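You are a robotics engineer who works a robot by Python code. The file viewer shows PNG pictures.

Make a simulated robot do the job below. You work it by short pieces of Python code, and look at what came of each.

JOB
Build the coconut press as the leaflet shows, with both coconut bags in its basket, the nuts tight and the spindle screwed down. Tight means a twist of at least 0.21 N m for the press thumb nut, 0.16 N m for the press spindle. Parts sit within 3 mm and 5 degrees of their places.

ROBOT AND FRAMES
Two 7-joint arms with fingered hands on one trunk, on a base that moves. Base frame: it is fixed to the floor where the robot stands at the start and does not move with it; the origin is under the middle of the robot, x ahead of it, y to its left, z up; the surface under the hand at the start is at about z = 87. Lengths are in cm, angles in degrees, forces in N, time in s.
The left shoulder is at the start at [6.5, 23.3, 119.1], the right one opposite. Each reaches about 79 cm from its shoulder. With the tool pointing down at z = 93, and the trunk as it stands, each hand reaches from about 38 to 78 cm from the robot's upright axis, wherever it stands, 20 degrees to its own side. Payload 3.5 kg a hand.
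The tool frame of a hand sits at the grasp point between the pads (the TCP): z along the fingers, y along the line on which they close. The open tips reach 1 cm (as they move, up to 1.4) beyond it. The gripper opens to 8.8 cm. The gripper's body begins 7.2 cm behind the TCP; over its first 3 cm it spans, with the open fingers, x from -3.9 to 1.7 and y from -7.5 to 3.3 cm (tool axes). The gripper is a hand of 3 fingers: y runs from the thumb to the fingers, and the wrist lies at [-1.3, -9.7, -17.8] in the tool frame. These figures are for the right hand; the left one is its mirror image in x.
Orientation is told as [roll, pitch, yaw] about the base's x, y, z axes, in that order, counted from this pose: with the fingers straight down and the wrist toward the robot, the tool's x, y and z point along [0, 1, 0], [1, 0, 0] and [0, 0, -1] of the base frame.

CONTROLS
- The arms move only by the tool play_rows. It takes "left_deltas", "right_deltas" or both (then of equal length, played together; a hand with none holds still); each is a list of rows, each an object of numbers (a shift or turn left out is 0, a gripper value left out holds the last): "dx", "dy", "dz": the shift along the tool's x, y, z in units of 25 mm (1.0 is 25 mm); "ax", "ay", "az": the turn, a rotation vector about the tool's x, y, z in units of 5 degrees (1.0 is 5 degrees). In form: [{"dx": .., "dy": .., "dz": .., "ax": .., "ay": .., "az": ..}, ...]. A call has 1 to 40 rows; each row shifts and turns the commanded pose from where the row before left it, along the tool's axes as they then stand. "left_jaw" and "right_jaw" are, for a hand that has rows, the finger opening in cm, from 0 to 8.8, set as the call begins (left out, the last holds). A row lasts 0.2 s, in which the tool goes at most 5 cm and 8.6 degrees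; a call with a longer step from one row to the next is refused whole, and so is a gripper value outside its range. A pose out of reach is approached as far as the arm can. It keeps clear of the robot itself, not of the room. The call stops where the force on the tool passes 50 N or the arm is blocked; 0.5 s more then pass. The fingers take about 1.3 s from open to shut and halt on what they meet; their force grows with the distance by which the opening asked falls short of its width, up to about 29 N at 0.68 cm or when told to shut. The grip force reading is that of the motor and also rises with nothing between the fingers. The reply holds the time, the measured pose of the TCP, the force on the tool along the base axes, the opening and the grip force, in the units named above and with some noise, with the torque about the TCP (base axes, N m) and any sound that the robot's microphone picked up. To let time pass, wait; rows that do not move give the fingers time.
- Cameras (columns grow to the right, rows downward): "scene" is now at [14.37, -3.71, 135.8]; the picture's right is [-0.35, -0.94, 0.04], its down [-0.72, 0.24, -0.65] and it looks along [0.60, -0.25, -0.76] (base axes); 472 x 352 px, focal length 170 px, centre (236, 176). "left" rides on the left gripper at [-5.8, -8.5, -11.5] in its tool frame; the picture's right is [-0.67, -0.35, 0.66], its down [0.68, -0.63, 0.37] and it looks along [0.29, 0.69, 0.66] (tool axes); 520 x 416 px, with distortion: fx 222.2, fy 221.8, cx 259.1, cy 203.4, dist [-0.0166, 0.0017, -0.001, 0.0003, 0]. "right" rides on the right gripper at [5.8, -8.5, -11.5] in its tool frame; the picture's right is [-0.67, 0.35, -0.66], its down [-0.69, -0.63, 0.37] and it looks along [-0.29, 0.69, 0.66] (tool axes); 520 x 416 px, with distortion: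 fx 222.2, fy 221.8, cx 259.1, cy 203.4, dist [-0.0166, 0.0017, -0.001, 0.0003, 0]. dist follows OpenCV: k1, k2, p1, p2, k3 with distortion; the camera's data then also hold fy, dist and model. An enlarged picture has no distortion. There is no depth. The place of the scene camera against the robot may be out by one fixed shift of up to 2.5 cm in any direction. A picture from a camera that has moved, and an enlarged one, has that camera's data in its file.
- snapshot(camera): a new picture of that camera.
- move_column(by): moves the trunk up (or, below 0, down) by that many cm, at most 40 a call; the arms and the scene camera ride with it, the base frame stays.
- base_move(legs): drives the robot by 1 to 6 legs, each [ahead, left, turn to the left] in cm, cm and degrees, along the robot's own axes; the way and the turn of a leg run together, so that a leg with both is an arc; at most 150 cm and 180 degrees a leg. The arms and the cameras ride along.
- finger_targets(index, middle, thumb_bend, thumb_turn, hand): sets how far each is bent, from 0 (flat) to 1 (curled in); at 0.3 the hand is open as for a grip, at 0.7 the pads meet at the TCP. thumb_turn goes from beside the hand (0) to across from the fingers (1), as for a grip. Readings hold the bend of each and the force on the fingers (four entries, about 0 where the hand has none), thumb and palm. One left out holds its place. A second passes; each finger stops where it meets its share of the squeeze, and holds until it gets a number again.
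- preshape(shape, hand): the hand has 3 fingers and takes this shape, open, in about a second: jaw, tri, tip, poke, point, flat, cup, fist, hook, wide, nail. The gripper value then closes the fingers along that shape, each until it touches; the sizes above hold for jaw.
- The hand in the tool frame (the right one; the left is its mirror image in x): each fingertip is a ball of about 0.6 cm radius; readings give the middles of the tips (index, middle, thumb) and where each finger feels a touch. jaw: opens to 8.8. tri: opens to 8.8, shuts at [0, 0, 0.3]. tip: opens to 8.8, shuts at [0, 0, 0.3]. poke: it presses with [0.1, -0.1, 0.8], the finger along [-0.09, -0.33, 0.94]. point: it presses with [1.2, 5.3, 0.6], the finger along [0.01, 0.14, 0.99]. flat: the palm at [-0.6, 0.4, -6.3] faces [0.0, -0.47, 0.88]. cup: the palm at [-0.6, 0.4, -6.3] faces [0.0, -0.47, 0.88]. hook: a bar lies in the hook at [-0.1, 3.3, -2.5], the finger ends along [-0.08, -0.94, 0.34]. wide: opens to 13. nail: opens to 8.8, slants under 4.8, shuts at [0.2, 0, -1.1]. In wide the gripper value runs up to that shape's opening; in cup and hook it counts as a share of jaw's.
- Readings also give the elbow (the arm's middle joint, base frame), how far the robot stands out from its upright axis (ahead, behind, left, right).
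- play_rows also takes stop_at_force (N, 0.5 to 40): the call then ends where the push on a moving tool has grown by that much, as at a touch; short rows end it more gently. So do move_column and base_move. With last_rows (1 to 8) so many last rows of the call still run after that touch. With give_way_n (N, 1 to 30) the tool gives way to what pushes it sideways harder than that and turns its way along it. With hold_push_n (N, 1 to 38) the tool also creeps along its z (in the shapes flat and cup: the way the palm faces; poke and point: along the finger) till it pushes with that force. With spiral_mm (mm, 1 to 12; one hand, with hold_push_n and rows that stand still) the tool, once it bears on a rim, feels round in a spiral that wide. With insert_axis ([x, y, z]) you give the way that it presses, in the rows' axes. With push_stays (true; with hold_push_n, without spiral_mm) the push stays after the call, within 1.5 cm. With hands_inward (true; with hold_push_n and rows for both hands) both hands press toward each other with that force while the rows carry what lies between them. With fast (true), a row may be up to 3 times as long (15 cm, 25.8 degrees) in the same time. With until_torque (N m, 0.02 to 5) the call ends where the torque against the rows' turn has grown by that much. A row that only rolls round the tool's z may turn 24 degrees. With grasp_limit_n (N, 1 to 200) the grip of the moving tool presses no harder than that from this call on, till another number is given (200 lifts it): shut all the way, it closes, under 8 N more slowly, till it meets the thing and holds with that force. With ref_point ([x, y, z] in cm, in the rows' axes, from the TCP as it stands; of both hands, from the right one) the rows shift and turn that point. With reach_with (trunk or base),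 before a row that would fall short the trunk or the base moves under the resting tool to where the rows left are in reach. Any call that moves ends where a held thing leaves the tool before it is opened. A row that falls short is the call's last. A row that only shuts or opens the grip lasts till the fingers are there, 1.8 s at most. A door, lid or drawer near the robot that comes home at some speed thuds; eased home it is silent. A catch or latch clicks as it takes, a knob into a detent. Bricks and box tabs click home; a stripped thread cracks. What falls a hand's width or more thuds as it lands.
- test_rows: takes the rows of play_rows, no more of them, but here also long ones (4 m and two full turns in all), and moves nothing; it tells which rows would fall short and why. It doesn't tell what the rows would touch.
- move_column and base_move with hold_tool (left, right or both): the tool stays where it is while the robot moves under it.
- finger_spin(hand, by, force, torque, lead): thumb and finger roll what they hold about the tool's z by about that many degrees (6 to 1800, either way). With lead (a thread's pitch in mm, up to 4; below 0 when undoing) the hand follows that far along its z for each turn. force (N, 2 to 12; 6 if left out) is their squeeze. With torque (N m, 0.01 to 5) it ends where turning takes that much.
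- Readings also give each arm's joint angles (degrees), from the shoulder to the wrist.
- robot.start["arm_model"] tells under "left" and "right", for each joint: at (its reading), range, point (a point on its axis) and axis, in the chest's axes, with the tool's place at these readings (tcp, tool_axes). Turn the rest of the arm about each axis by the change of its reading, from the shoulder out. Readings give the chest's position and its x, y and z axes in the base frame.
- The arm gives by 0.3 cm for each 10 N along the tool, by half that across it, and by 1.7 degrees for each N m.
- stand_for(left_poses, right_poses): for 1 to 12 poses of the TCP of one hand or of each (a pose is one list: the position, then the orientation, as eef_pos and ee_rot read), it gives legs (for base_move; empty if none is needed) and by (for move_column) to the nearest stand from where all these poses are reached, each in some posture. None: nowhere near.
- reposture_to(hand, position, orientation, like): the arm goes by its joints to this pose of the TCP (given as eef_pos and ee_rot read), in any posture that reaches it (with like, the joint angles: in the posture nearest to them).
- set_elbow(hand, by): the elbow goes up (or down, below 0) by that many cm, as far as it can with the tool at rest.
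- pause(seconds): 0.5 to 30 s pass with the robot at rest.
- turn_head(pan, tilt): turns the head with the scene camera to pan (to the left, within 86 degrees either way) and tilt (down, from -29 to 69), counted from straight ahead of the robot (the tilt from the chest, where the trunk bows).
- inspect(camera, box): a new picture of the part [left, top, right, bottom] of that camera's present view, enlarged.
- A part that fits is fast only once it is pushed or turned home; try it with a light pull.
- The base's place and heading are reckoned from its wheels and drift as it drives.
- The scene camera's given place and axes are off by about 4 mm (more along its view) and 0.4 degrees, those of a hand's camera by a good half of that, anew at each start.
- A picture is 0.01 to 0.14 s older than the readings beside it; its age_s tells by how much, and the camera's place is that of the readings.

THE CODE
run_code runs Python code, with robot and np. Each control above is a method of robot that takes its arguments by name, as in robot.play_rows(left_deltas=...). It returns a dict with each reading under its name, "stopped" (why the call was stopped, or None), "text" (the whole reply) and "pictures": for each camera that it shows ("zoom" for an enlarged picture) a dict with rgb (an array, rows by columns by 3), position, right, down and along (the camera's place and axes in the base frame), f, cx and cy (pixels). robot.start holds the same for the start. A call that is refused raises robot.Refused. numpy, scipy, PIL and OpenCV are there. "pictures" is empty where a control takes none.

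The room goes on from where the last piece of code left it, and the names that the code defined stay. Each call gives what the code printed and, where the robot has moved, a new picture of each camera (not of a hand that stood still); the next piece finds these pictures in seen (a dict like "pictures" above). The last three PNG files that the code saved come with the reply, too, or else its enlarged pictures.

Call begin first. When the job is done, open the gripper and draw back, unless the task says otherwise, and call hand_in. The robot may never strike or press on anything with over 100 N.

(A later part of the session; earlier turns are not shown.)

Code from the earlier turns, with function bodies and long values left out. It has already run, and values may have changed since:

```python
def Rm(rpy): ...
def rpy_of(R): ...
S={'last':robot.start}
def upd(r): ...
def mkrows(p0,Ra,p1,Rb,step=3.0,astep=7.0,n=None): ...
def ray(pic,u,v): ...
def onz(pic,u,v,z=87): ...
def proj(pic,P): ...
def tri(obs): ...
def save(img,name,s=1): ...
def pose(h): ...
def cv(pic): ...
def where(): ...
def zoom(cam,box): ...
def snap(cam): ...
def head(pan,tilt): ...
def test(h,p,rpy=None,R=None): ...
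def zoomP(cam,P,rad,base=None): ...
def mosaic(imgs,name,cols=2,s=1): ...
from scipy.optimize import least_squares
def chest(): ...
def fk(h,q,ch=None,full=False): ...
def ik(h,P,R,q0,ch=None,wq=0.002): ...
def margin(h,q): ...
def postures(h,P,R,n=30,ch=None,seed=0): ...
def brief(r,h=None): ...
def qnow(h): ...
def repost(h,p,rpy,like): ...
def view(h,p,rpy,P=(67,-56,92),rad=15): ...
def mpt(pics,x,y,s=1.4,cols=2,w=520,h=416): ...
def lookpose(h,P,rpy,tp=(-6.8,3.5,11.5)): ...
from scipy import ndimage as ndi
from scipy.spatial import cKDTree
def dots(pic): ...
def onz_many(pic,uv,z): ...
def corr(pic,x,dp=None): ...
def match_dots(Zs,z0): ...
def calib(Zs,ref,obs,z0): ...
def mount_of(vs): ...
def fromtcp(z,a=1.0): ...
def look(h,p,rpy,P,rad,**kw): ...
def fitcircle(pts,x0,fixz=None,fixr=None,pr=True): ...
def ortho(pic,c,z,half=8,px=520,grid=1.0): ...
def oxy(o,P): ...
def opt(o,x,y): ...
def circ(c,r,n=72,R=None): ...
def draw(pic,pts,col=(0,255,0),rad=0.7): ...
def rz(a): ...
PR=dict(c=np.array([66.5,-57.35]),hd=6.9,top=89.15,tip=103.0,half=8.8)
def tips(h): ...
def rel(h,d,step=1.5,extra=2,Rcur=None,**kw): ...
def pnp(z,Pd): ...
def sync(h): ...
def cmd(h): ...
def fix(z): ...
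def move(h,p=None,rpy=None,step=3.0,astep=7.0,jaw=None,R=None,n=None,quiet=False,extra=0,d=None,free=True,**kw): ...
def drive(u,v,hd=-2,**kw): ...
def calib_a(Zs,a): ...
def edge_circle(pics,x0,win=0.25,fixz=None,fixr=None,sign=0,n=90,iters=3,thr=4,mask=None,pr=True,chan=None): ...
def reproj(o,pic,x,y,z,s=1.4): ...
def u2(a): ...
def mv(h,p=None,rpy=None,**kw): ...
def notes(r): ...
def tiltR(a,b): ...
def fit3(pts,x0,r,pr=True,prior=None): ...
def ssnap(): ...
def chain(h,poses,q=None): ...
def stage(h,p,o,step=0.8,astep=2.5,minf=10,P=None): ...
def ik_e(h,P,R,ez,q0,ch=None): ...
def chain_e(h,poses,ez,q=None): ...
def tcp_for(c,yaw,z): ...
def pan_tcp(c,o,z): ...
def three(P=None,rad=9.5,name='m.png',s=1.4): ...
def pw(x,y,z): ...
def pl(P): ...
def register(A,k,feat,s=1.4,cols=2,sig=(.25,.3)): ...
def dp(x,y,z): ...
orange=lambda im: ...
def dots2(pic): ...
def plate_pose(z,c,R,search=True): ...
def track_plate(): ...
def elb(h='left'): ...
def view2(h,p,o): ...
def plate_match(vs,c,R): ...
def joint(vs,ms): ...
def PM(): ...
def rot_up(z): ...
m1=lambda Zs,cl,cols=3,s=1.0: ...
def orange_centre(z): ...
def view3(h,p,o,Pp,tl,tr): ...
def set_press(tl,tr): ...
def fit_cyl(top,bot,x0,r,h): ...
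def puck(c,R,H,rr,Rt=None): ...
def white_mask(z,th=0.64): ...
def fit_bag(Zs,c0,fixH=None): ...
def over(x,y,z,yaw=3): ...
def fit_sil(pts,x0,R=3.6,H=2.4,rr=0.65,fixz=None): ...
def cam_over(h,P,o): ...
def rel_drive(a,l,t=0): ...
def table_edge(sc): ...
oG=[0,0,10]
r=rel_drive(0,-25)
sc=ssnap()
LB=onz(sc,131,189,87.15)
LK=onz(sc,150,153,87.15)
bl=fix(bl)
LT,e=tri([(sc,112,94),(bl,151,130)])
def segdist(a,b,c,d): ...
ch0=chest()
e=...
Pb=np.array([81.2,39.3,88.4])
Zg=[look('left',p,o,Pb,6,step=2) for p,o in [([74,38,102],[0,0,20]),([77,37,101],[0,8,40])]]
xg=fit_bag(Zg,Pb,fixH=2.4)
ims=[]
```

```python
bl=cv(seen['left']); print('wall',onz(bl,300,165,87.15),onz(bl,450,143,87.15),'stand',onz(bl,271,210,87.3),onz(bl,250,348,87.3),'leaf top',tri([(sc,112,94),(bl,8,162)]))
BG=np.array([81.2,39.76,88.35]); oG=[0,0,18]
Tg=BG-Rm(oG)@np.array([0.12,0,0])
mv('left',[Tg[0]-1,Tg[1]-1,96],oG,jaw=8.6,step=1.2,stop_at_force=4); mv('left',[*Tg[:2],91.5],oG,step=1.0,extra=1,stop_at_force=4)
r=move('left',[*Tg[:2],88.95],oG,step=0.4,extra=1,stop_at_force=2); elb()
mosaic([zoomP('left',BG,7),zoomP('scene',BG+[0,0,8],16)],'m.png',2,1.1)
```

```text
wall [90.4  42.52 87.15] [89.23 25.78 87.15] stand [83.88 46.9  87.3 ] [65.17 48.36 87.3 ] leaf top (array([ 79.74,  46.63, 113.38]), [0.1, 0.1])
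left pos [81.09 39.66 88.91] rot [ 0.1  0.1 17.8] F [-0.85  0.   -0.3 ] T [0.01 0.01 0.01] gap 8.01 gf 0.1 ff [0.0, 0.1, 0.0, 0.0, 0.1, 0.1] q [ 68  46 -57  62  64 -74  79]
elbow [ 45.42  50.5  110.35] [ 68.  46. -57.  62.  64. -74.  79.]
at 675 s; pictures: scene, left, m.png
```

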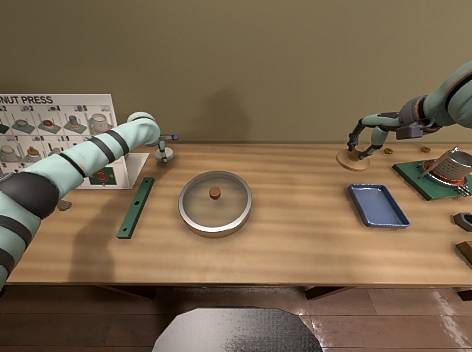

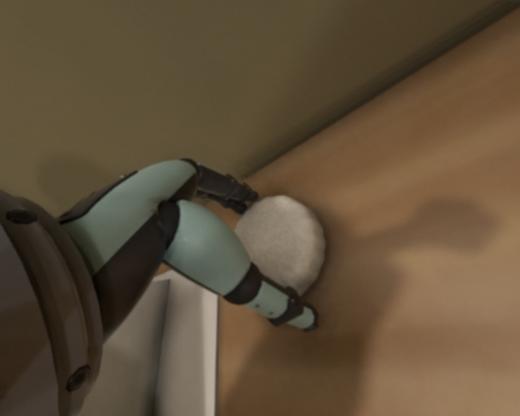

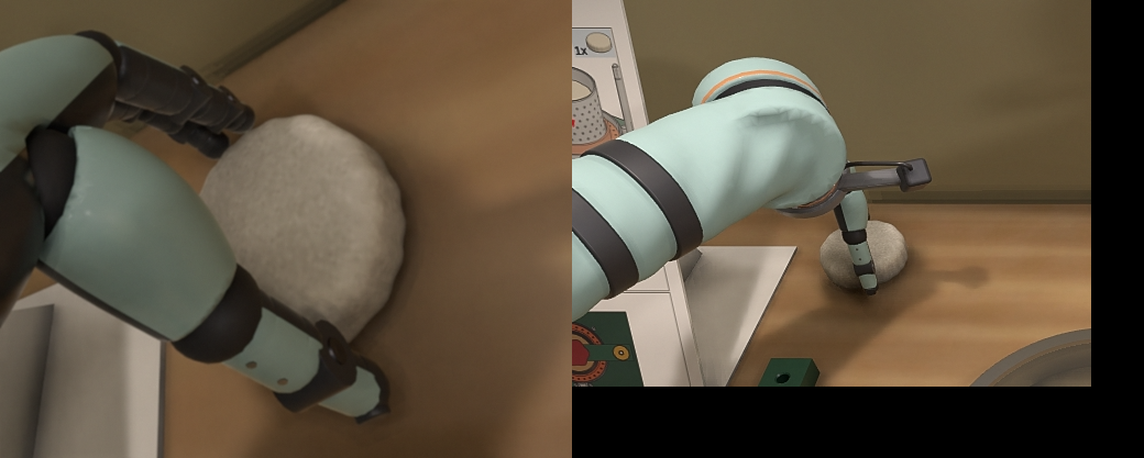

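```python
r=move('left',jaw=0,extra=10,free=False,grasp_limit_n=8); print(r.get('left_touch'))
r=move('left',d=[0,0,1.5],step=0.3,extra=4); print(r.get('left_touch'),r['left_mean force'])
a=[zoomP('left',BG+[0,0,1.5],6.5)]
assert max(r['left_finger forces'])>5
mv('left',[78,37,96],oG,step=1); mv('left',[68,35,100],[0,0,15],step=1.5); r=mv('left',[58,38,100],[0,0,5],step=1.5); elb(); print(r.get('left_touch'))
r=rel_drive(-2,0); r=rel_drive(0,-74); print(r['left_finger forces'],r['right_finger forces'])
sc=ssnap(); table_edge(sc); brief(S['last'])
mosaic(a+[zoomP('left',pose('left')[0]-[0,0,0.5],6.5)],'m.png',2,1.0)
```

```text
left pos [81.12 39.61 88.93] rot [ 0.1 -0.1 18.3] F [-0.61 -0.65  0.9 ] T [ 0.01 -0.01  0.01] gap 6.93 gf 8.0 ff [4.8, 2.1, 0.0, 0.0, 7.2, 0.0] q [ 68  45 -57  62  64 -74  80]
[[-0.39, 3.6, 0.29], [0.92, 3.58, 0.32], [-0.04, -3.46, 0.34]]
left pos [81.14 39.56 90.37] rot [ 0.1  0.  18.3] F [-0.21  0.56 -1.  ] T [-0.02 -0.03  0.05] gap 6.93 gf 8.0 ff [4.8, 2.1, 0.0, 0.1, 7.0, 0.1] q [ 68  46 -57  63  66 -77  80]
[[-0.38, 3.61, 0.43], [0.86, 3.61, 0.31], [-0.04, -3.55, 0.27]] [-0.18, 0.08, -0.62]
elbow [ 34.84  63.88 118.45] [ 58.  82. -49. 133.  83. -95. 106.]
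[[-0.37, 3.65, 0.44], [0.97, 3.52, 0.35], [0.01, -3.5, 0.36]]
robot [ 9.48 15.29] -4.600000000000001 chest z 117.53 travel [-25.2, 20.2]
robot [  4.09 -56.3 ] -4.0 chest z 117.58 travel [-25.2, 20.2]
[4.8, 2.3, 0.1, 0.1, 6.9, 0.0] [8.6, 5.1, 0.0, 0.1, 11.6, 0.0]
robot [  4.09 -56.3 ] -4.0 chest z 117.58 travel [-25.2, 20.2]
edge gap 24.4 edge heading -5.2 inliers 27 of 35
left pos [ 50.62 -32.5  100.02] rot [-0.3  0.   5.6] F [-0.28 -0.11 -0.3 ] T [-0.03  0.01 -0.02] gap 6.69 gf 8.3 ff [4.8, 2.3, 0.1, 0.1, 6.9, 0.0] q [ 58  82 -49 133  83 -95 106]
right pos [ 49.38 -88.04 108.01] rot [-0.1  0.2  8.3] F [-0.54  0.01 -0.4 ] T [ 0.01 -0.01  0.  ] gap 1.76 gf 12.1 ff [8.6, 5.1, 0.0, 0.1, 11.6, 0.0] q [ 88  96 -73 123 100 -66  60]
at 693 s; pictures: scene, right, left, m.png
```

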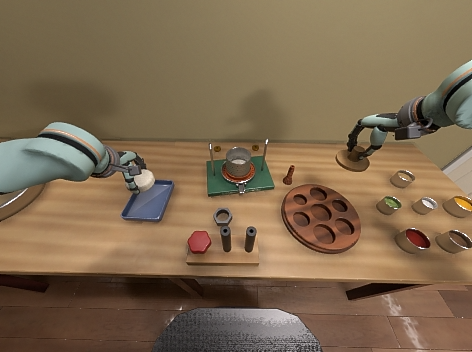

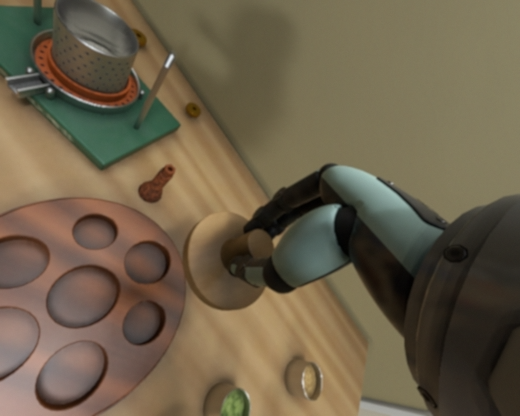

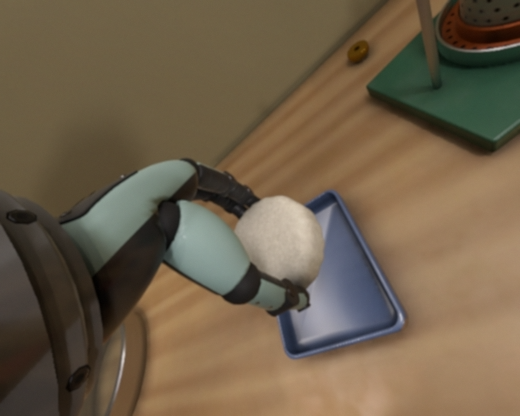

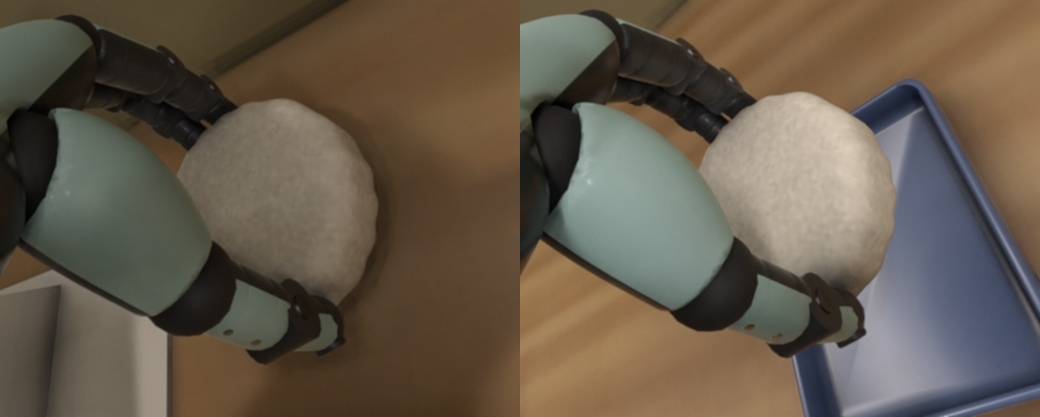

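```python
a=onz(sc,210.5,143,103.3); b=onz(sc,267,139,103.3); set_press([a],[b])
def view3(h,p,o):
    mv(h,p,o,extra=2,step=2,astep=4); return [fix(zoomP(h,pw(0,0,95),8)),fix(zoomP(h,PM()['tipL'],3.5)),fix(zoomP(h,PM()['tipR'],3.5))]
V=[view3('right',pw(*d),o) for d,o in [([-3,-14,110],[0,0,5]),([0,-14,110],[0,10,35])]]
print(S['last']['right_finger forces'])
mosaic(sum(V,[]),'m.png',3,1)
```

```text
press [ 61.32 -60.48] 3.12 half 8.671
[7.8, 3.9, 0.0, 0.1, 10.8, 0.0]
at 698 s; pictures: scene, right, m.png
```

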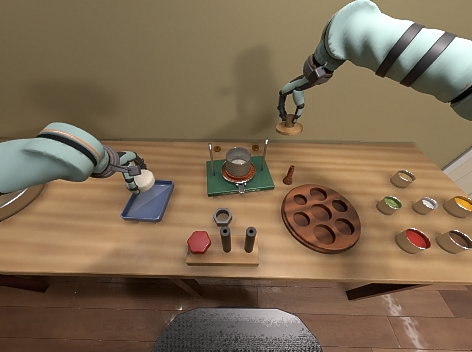

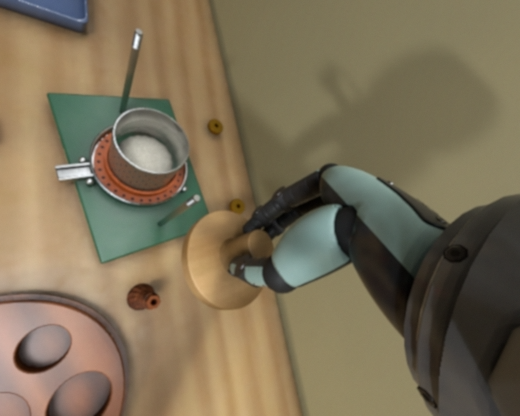

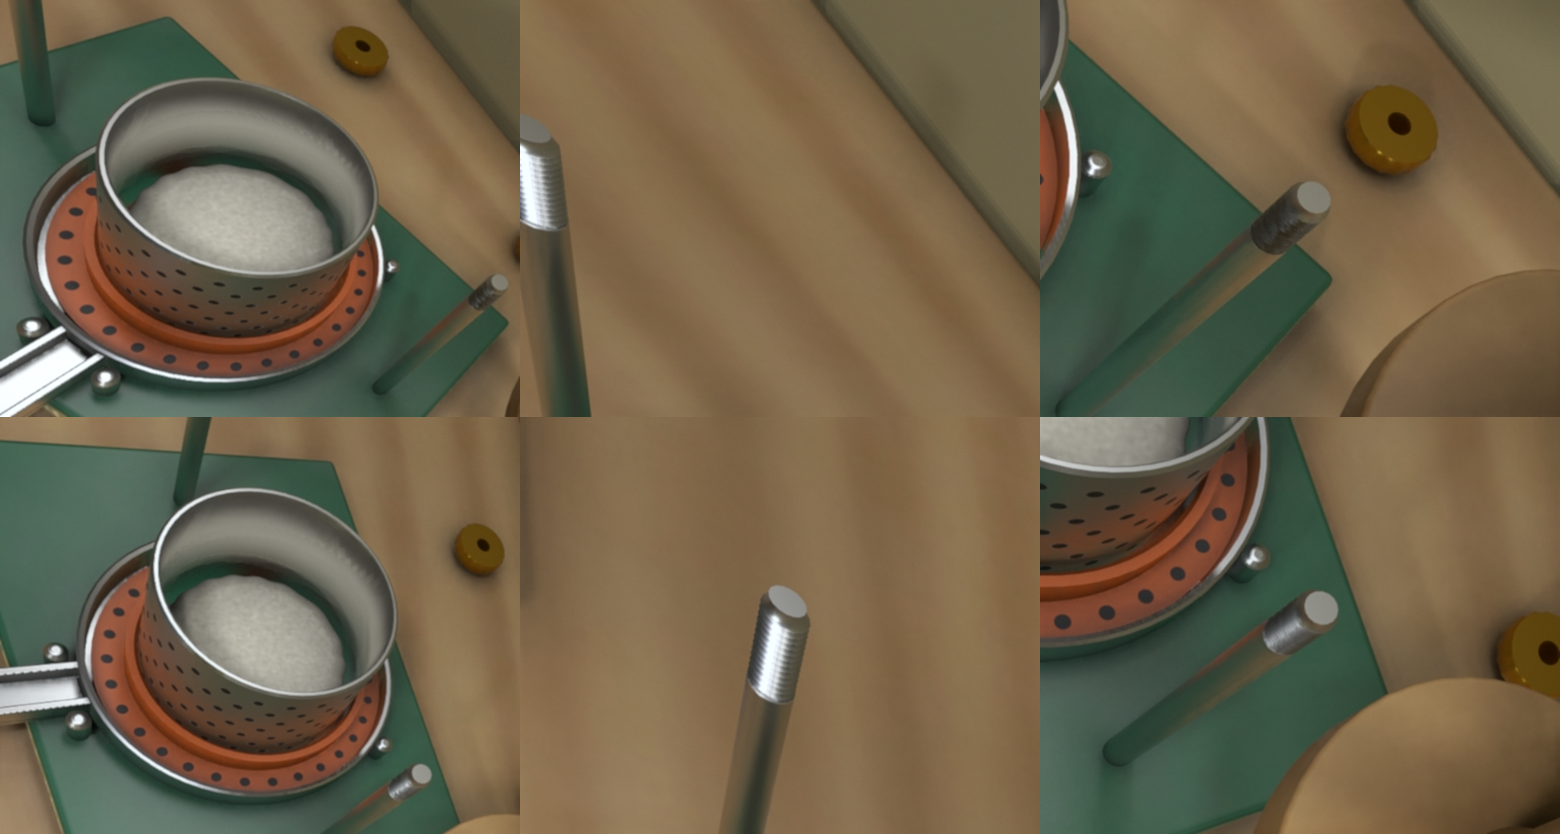

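```python
Z=sum(V,[])
tl=[onz(*mpt(Z,*c,s=1,cols=3),103.3) for c in [(532,128),(788,602)]]; tr=[onz(*mpt(Z,*c,s=1,cols=3),103.3) for c in [(1314,199),(1321,608)]]
print(tl,tr); set_press(tl,tr)
xk=fitcircle(m1(Z,[(97,150),(130,100),(205,78),(300,100),(365,155),(378,205),(350,255),(280,276),(180,255),(115,205),(153,565),(180,510),(250,488),(330,510),(385,565),(397,615),(370,678),(305,699),(220,675),(168,620)]),[*PR['c'],97.5,4.12],fixz=97.5); print(pl(xk))
mv('right',pw(-3,-21,106),[0,8,52],step=2,astep=4)
hd=PR['hd']-2
mv('left',pw(-9,24,100),[0,0,hd],step=1.5); elb()
for p in [pw(-10,15,100),pw(-9,3,100.8),over(0.04,0,100.8,hd),over(0.04,0,99.6,hd)]:
    r=mv('left',p,[0,0,hd],step=1.2,astep=2,extra=1); print(r['left_finger forces'],r.get('left_touch')); elb()
A=three(P=pw(0,0,98),rad=6.5,s=1.1)
```

```text
[array([ 60.91, -51.34, 103.3 ]), array([ 60.8 , -51.36, 103.3 ])] [array([ 62.12, -69.03, 103.3 ]), array([ 62.11, -68.91, 103.3 ])]
press [ 61.49 -60.16] 4.09 half 8.833
circle [ 61.58 -60.16  97.5    4.17] rms 0.044
[ 0.09 -0.   97.5 ]
elbow [ 30.59  -9.23 116.89] [  63.   74.  -52.  133.   84. -102.  110.]
[4.7, 1.7, 0.0, 0.1, 6.4, 0.1] [[-0.37, 3.58, 0.47], [0.87, 3.56, 0.24], [-0.06, -3.53, 0.23]]
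elbow [ 37.1  -16.7  116.04] [  75.   57.  -61.  129.   89. -116.  128.]
[4.5, 1.8, 0.1, 0.0, 6.2, 0.0] [[-0.38, 3.59, 0.43], [0.93, 3.63, 0.28], [0.05, -3.52, 0.3]]
elbow [ 41.78 -28.   116.56] [  86.   36.  -67.  110.   91. -122.  134.]
[4.5, 2.0, 0.1, 0.0, 6.2, 0.0] [[-0.44, 3.54, 0.38], [0.97, 3.57, 0.33], [0.02, -3.56, 0.26]]
elbow [ 42.43 -32.17 115.39] [  86.   27.  -63.   85.   80. -109.  112.]
[4.4, 1.9, 0.0, 0.1, 6.2, 0.0] [[-0.29, 3.68, 0.46], [0.92, 3.55, 0.28], [0.01, -3.58, 0.33]]
elbow [ 42.19 -32.13 114.82] [  85.   27.  -63.   85.   79. -108.  112.]
at 708 s; pictures: scene, right, left, m.png
```

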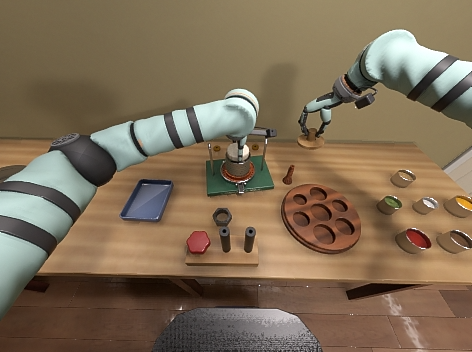

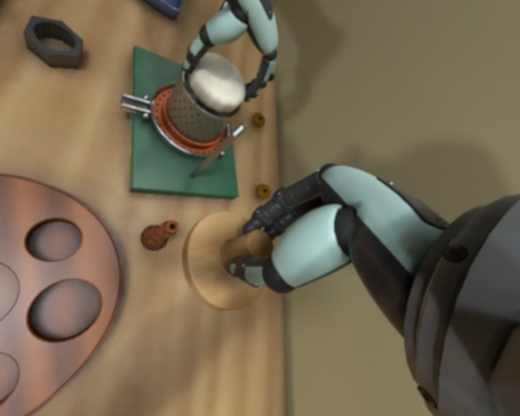

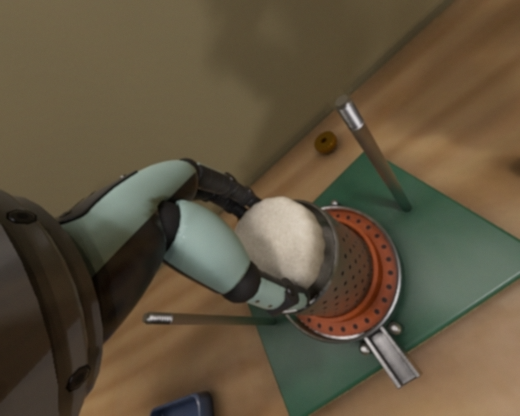

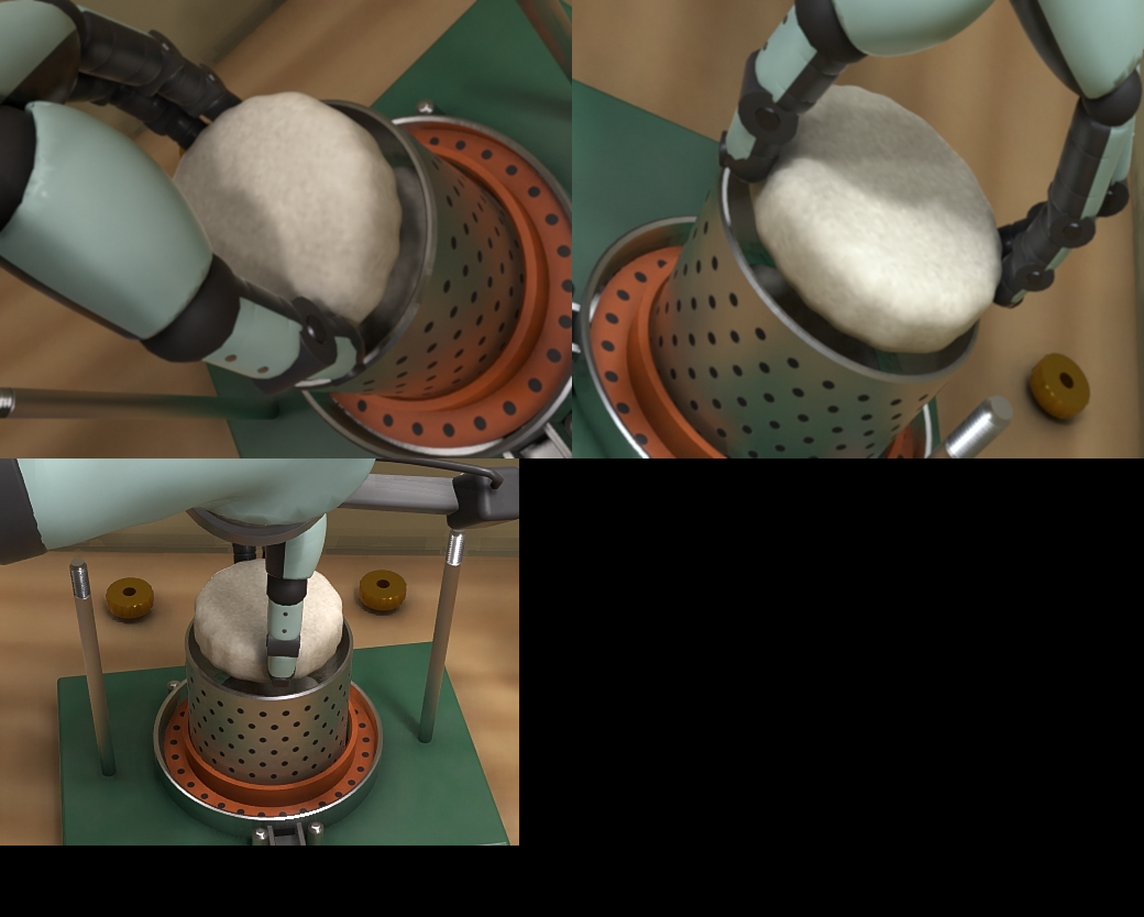

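```python
r=move('left',over(0.0,0,98.62,hd),step=0.15,extra=2,stop_at_force=1.5,free=False); print(r.get('left_touch'))
move('left',d=[0,0,0.08],quiet=True,extra=1)
r=move('left',jaw=8.6,extra=6,free=False)
mv('left',d=[0,0,4],step=1); mv('left',pw(0,1,108),[0,0,hd],step=2)
def topview(zt,rr):
    o=[0,20,PR['hd']]; mv('left',cam_over('left',pw(0,0,121.8),o),o,extra=2)
    z=fix(zoomP('left',pw(0,0,95),5.5))
    o1=ortho(z,pw(0,0,0),zt,5.2); o2=ortho(z,pw(0,0,0),97.5,5.2)
    mosaic([draw(o1,circ(pw(0,0,zt),rr)),draw(o2,circ(pw(0,0,97.5),4.12)),zoomP('right',pw(0,0,95),6.5),zoomP('scene',pw(0,0,95),7)],'m.png',2,1.2)
topview(93.9,3.6)
```

```text
left pos [ 61.36 -60.24  98.52] rot [ 0.  -0.2  2. ] F [ 0.2  -0.25 -0.3 ] T [ 0.   -0.04 -0.05] gap 6.99 gf 7.8 ff [4.4, 2.5, 0.1, 0.1, 6.2, 0.0] q [  84   27  -64   86   77 -107  112]
[[-0.37, 3.59, 0.49], [0.75, 3.82, 0.43], [0.0, -3.5, 0.28]]
left pos [ 61.4  -60.25  98.55] rot [ 0.  -0.1  2. ] F [-0.09 -0.04  0.1 ] T [0.05 0.02 0.01] gap 8.02 gf 0.2 ff [0.0, 0.0, 0.0, 0.0, 0.0, 0.1] q [  84   27  -64   85   78 -107  112]
at 723 s; pictures: scene, left, m.png
```

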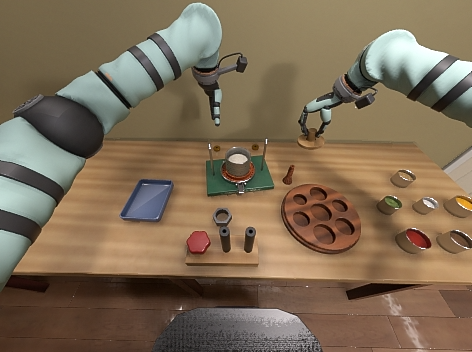

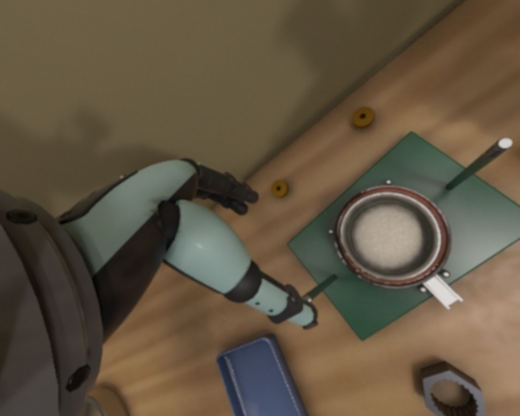

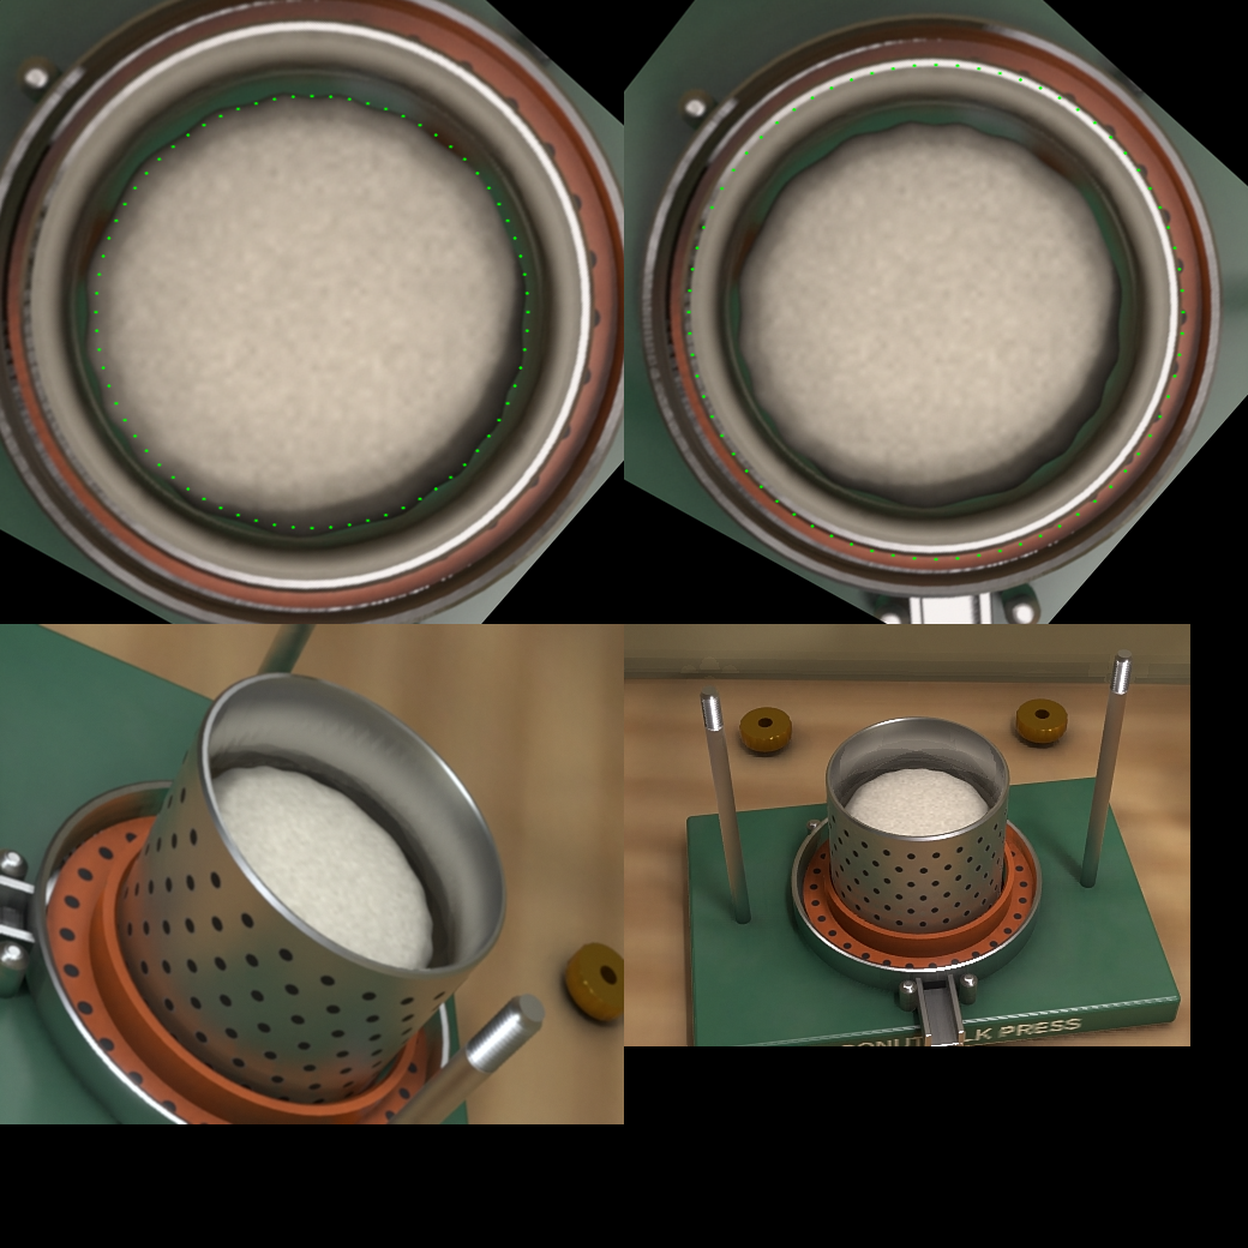

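```python
mv('left',pw(-2,14,109),[0,12,-20]); mv('left',pw(-4,20,104),[0,10,-48]); elb()
hd=PR['hd']+2
offP=np.array([-0.15,-0.2,0])
def overP(x,y,z): return pw(x,y,z)-Rm([0,0,hd])@offP
mv('right',pw(-6,-17,109),[0,0,25],step=2,astep=4); mv('right',pw(-8,-5,108),[0,0,hd],step=1.5,astep=4); mv('right',overP(0,0,104),[0,0,hd],step=1.2)
r=mv('right',overP(0,0,101.4),[0,0,hd],step=0.8,extra=2); print(r.get('right_touch')); elb('right')
A=three(P=pw(0,0,98),rad=6.2,s=1.4)
```

```text
elbow [ 35.54 -15.37 110.82] [  60.   54.  -29.  104.  110. -110.   42.]
[[0.28, 0.93, 0.44], [-0.77, 1.1, 0.36], [-0.08, -1.3, 0.25]]
elbow [ 38.29 -87.52 121.58] [ 96.  36. -78.  88.  84. -82.  93.]
at 741 s; pictures: scene, right, left, m.png
```

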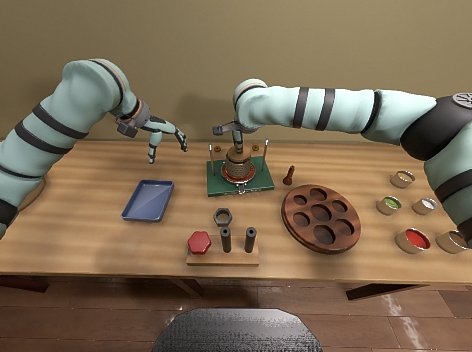

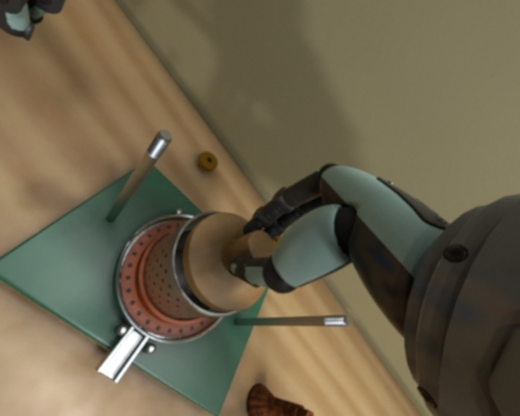

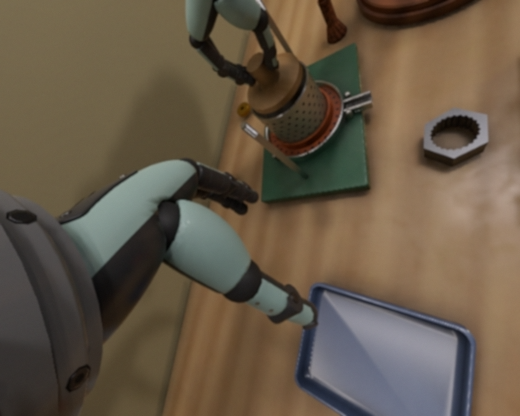

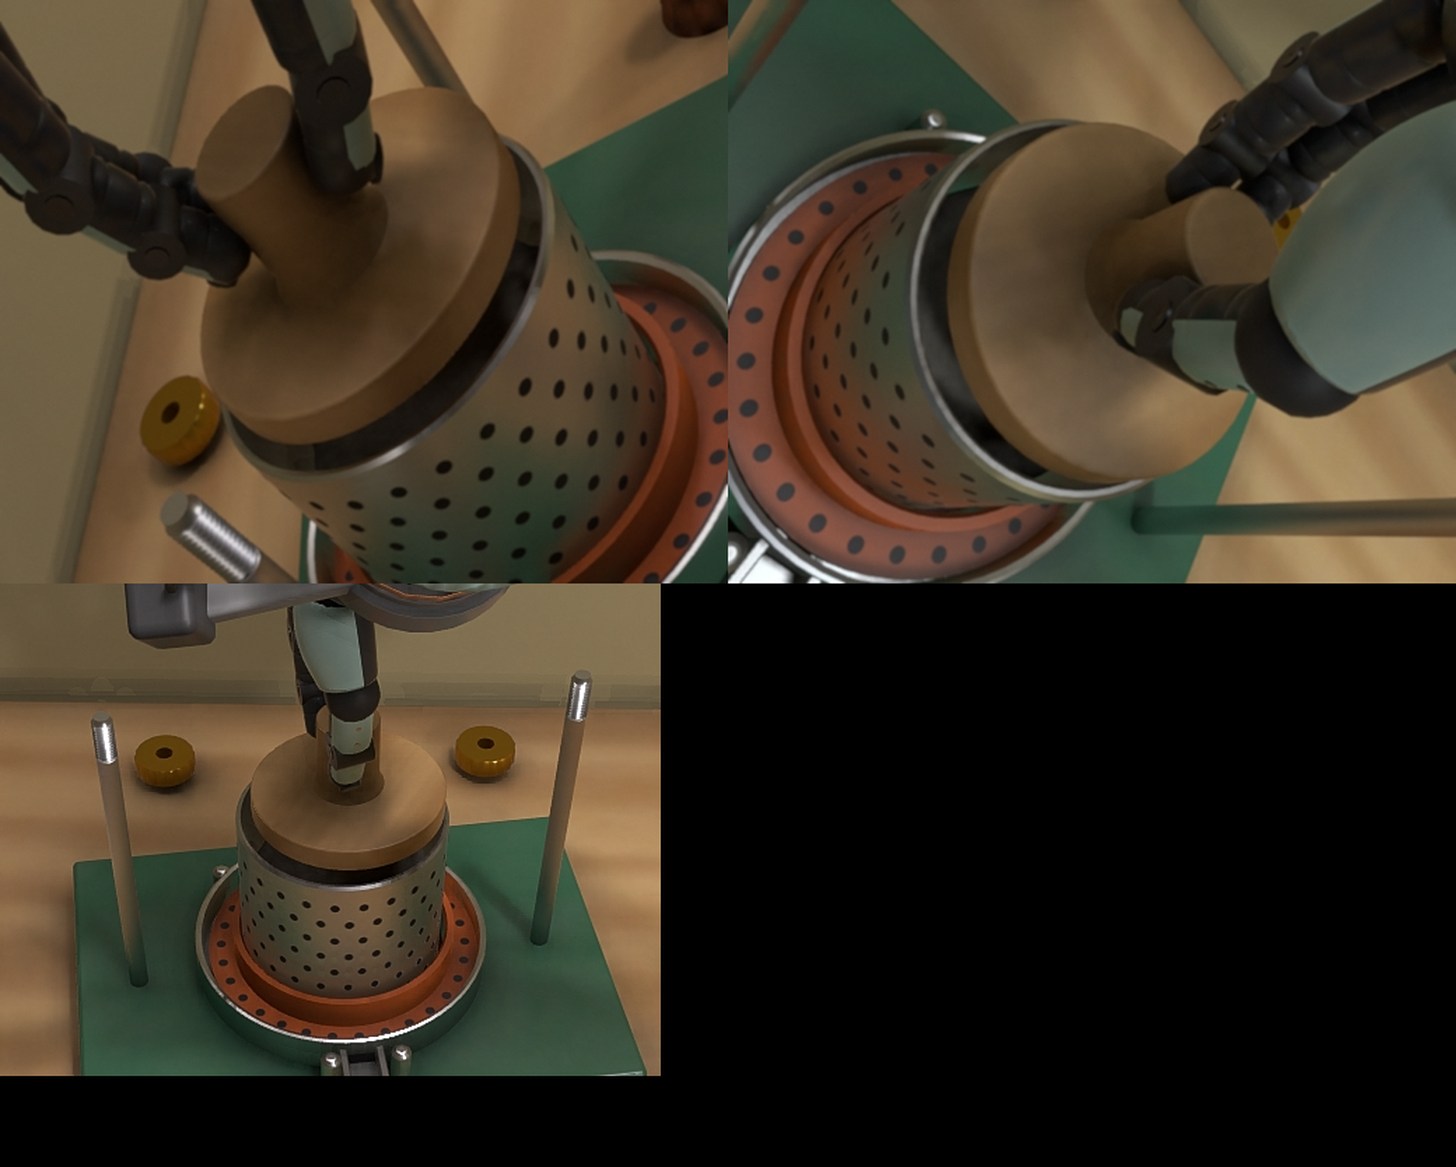

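```python
def reg_circle(A,k,cl,c,r,s=1.4,cols=2):
    pts=m1(A,cl,cols,s); z=A[k]
    def f(x):
        q=corr(z,np.zeros(6),np.r_[x,0,0,0]); return np.r_[[(np.linalg.norm(onz(q,u,v,c[2])[:2]-c[:2])-r)/0.05 for _,u,v in pts],x/0.2]
    x=least_squares(f,np.zeros(3),loss='soft_l1').x; print('reg',k,x); A[k]=corr(z,np.zeros(6),np.r_[x,0,0,0])
Kc=pw(0.05,0,97.5)
reg_circle(A,0,[(510,137),(545,180),(553,230),(530,310),(480,390),(410,450),(320,481),(260,470),(228,425)],Kc,4.13)
reg_circle(A,1,[(1060,120),(1000,133),(945,170),(915,240),(910,320),(935,410),(990,480),(1060,502),(1140,487)],Kc,4.13)
reg_circle(A,2,[(237,815),(250,850),(290,880),(345,890),(405,877),(440,845),(450,812)],Kc,4.13)
top=[(201,345),(215,395),(265,421),(330,405),(400,355),(460,280),(497,200),(493,125),(440,86),(380,97),(968,290),(985,205),(1030,145),(1090,122),(1150,135),(980,380),(1030,450),(1120,481),(1190,462),(1240,415),(251,790),(270,755),(390,738),(435,760),(447,790),(420,835),(350,852),(280,832)]
bot=[(240,430),(290,445),(350,430),(420,380),(480,305),(517,220),(947,290),(960,220),(965,390),(1010,450),(265,835),(300,860),(350,869),(410,855)]
x=fit_cyl(m1(A,top,2,1.4),m1(A,bot,2,1.4),np.r_[pw(0,0,98.2),0,0],3.77,0.85); Rb=tiltR(*x[3:5])
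mosaic([draw(draw(draw(z,circ(x,3.77,R=Rb)),circ(x[:3]+.85*Rb[:,2],3.77,R=Rb)),circ(Kc,4.13),(0,200,255)) for z in A],'m.png',3,1)
```

```text
reg 0 [ 0.02 -0.13 -0.04]
reg 1 [ 0.1   0.   -0.08]
reg 2 [0.22 0.24 0.05]
bottom [ 0.01 -0.2  98.07] top [ 0.05 -0.22 98.92] tilt [0.81 2.58] rms 0.072
at 741 s; pictures: m.png
```

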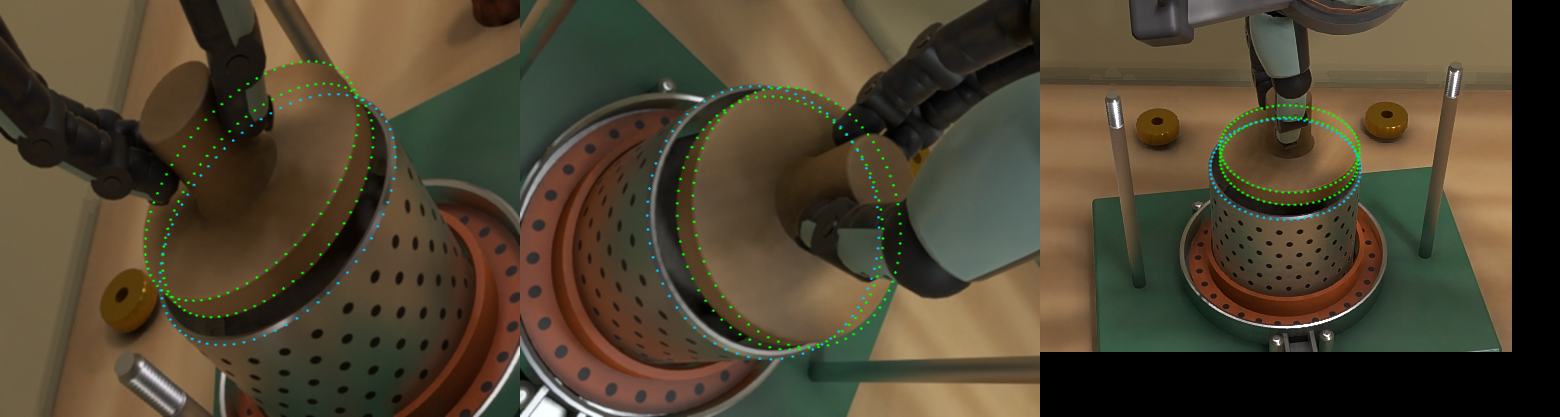

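```python
move('right',d=dp(-0.11,0.22,0),rpy=[0,-2.3,hd],quiet=True,extra=2,free=False)
z0=pose('right')[0][2]
r=move('right',d=[0,0,-3.8],step=0.15,extra=2,stop_at_force=2.5,free=False); dz=z0-pose('right')[0][2]; print('sank',dz,r.get('right_touch'))
A=three(P=pw(0,0,97.5),rad=6.2,s=1.1)
```

```text
right pos [ 61.4  -59.65  98.72] rot [ 0.3 -2.   6. ] F [-0.09  0.82  1.6 ] T [-0.02  0.02 -0.02] gap 1.73 gf 12.0 ff [7.6, 5.1, 0.0, 0.0, 12.1, 0.1] q [ 93  36 -80  90  77 -80  96]
STOPPED stopped in row 21 (right hand): the force on the tool changed by as much as was asked; the commanded pose now 
sank 2.549999999999997 [[0.35, 0.92, 0.4], [-0.84, 1.12, 0.3], [-0.07, -1.32, 0.27]]
at 750 s; pictures: scene, right, m.png
```

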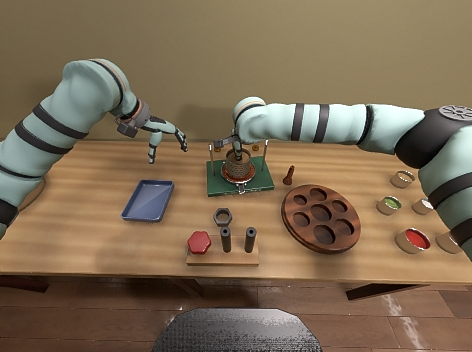

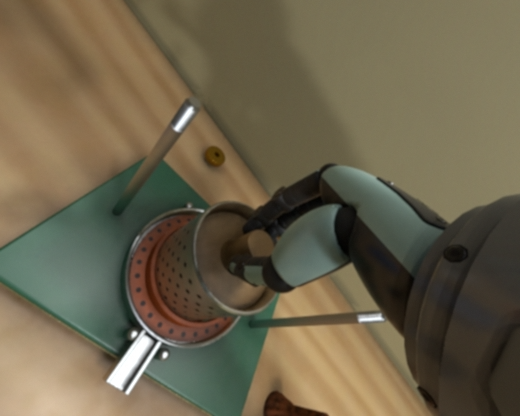

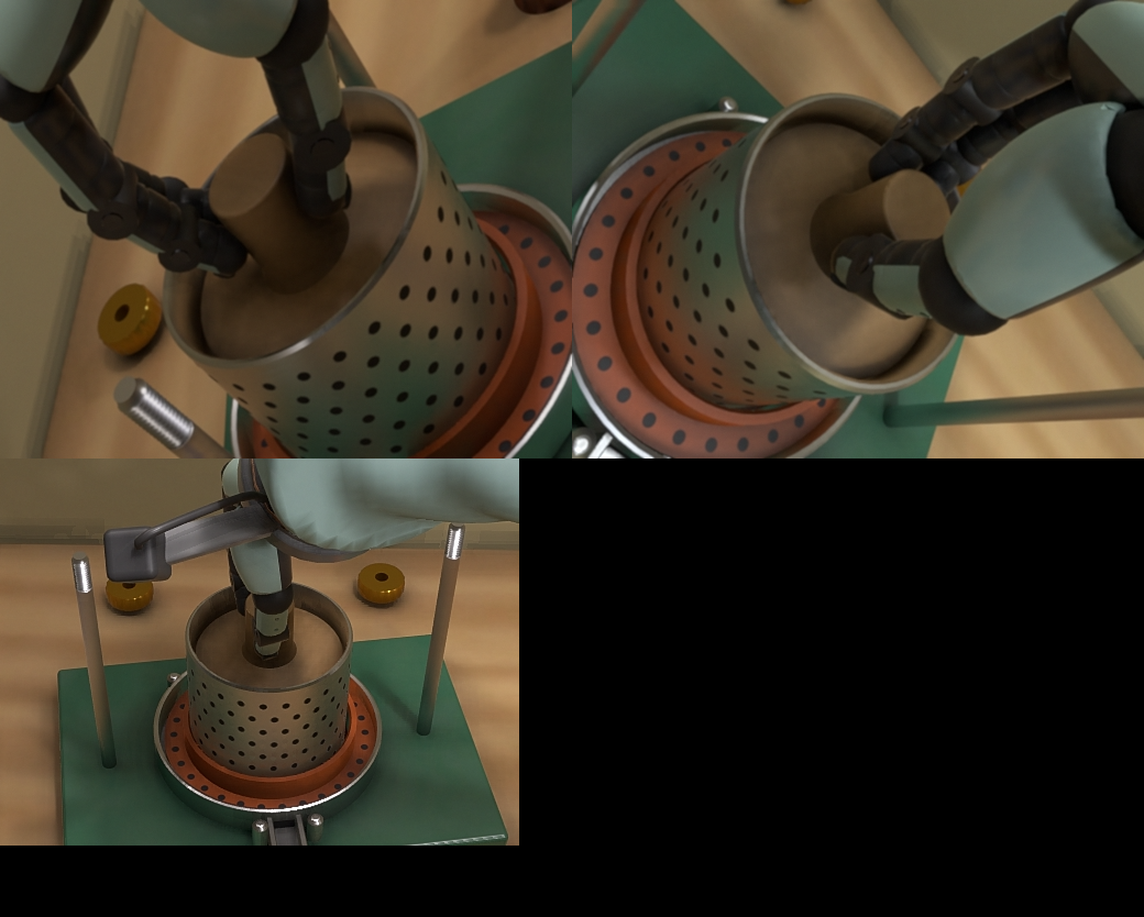

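```python
r=move('right',jaw=3.6,extra=6,free=False)
mv('right',d=[0,0,4],step=1); mv('right',pw(-2,-4,109),[0,0,hd],step=2,jaw=8.8); mv('right',pw(-3,-16,107),[0,10,45],step=2.5)
mv('left',pw(-2,14,109),[0,12,-20])
topview(96.35,3.77)
A=[fix(zoomP(c,pw(0,0,98),5.5)) for c in('left','right','scene')]
mosaic(A,'m2.png',3,1)
```

```text
right pos [ 61.4  -59.66  98.71] rot [ 0.3 -2.1  6. ] F [ 0.55 -0.33 -0.5 ] T [0.   0.   0.04] gap 3.47 gf 0.1 ff [0.1, 0.0, 0.1, 0.0, 0.1, 0.0] q [ 93  36 -80  90  77 -80  96]
at 768 s; pictures: scene, right, left, m.png, m2.png
```

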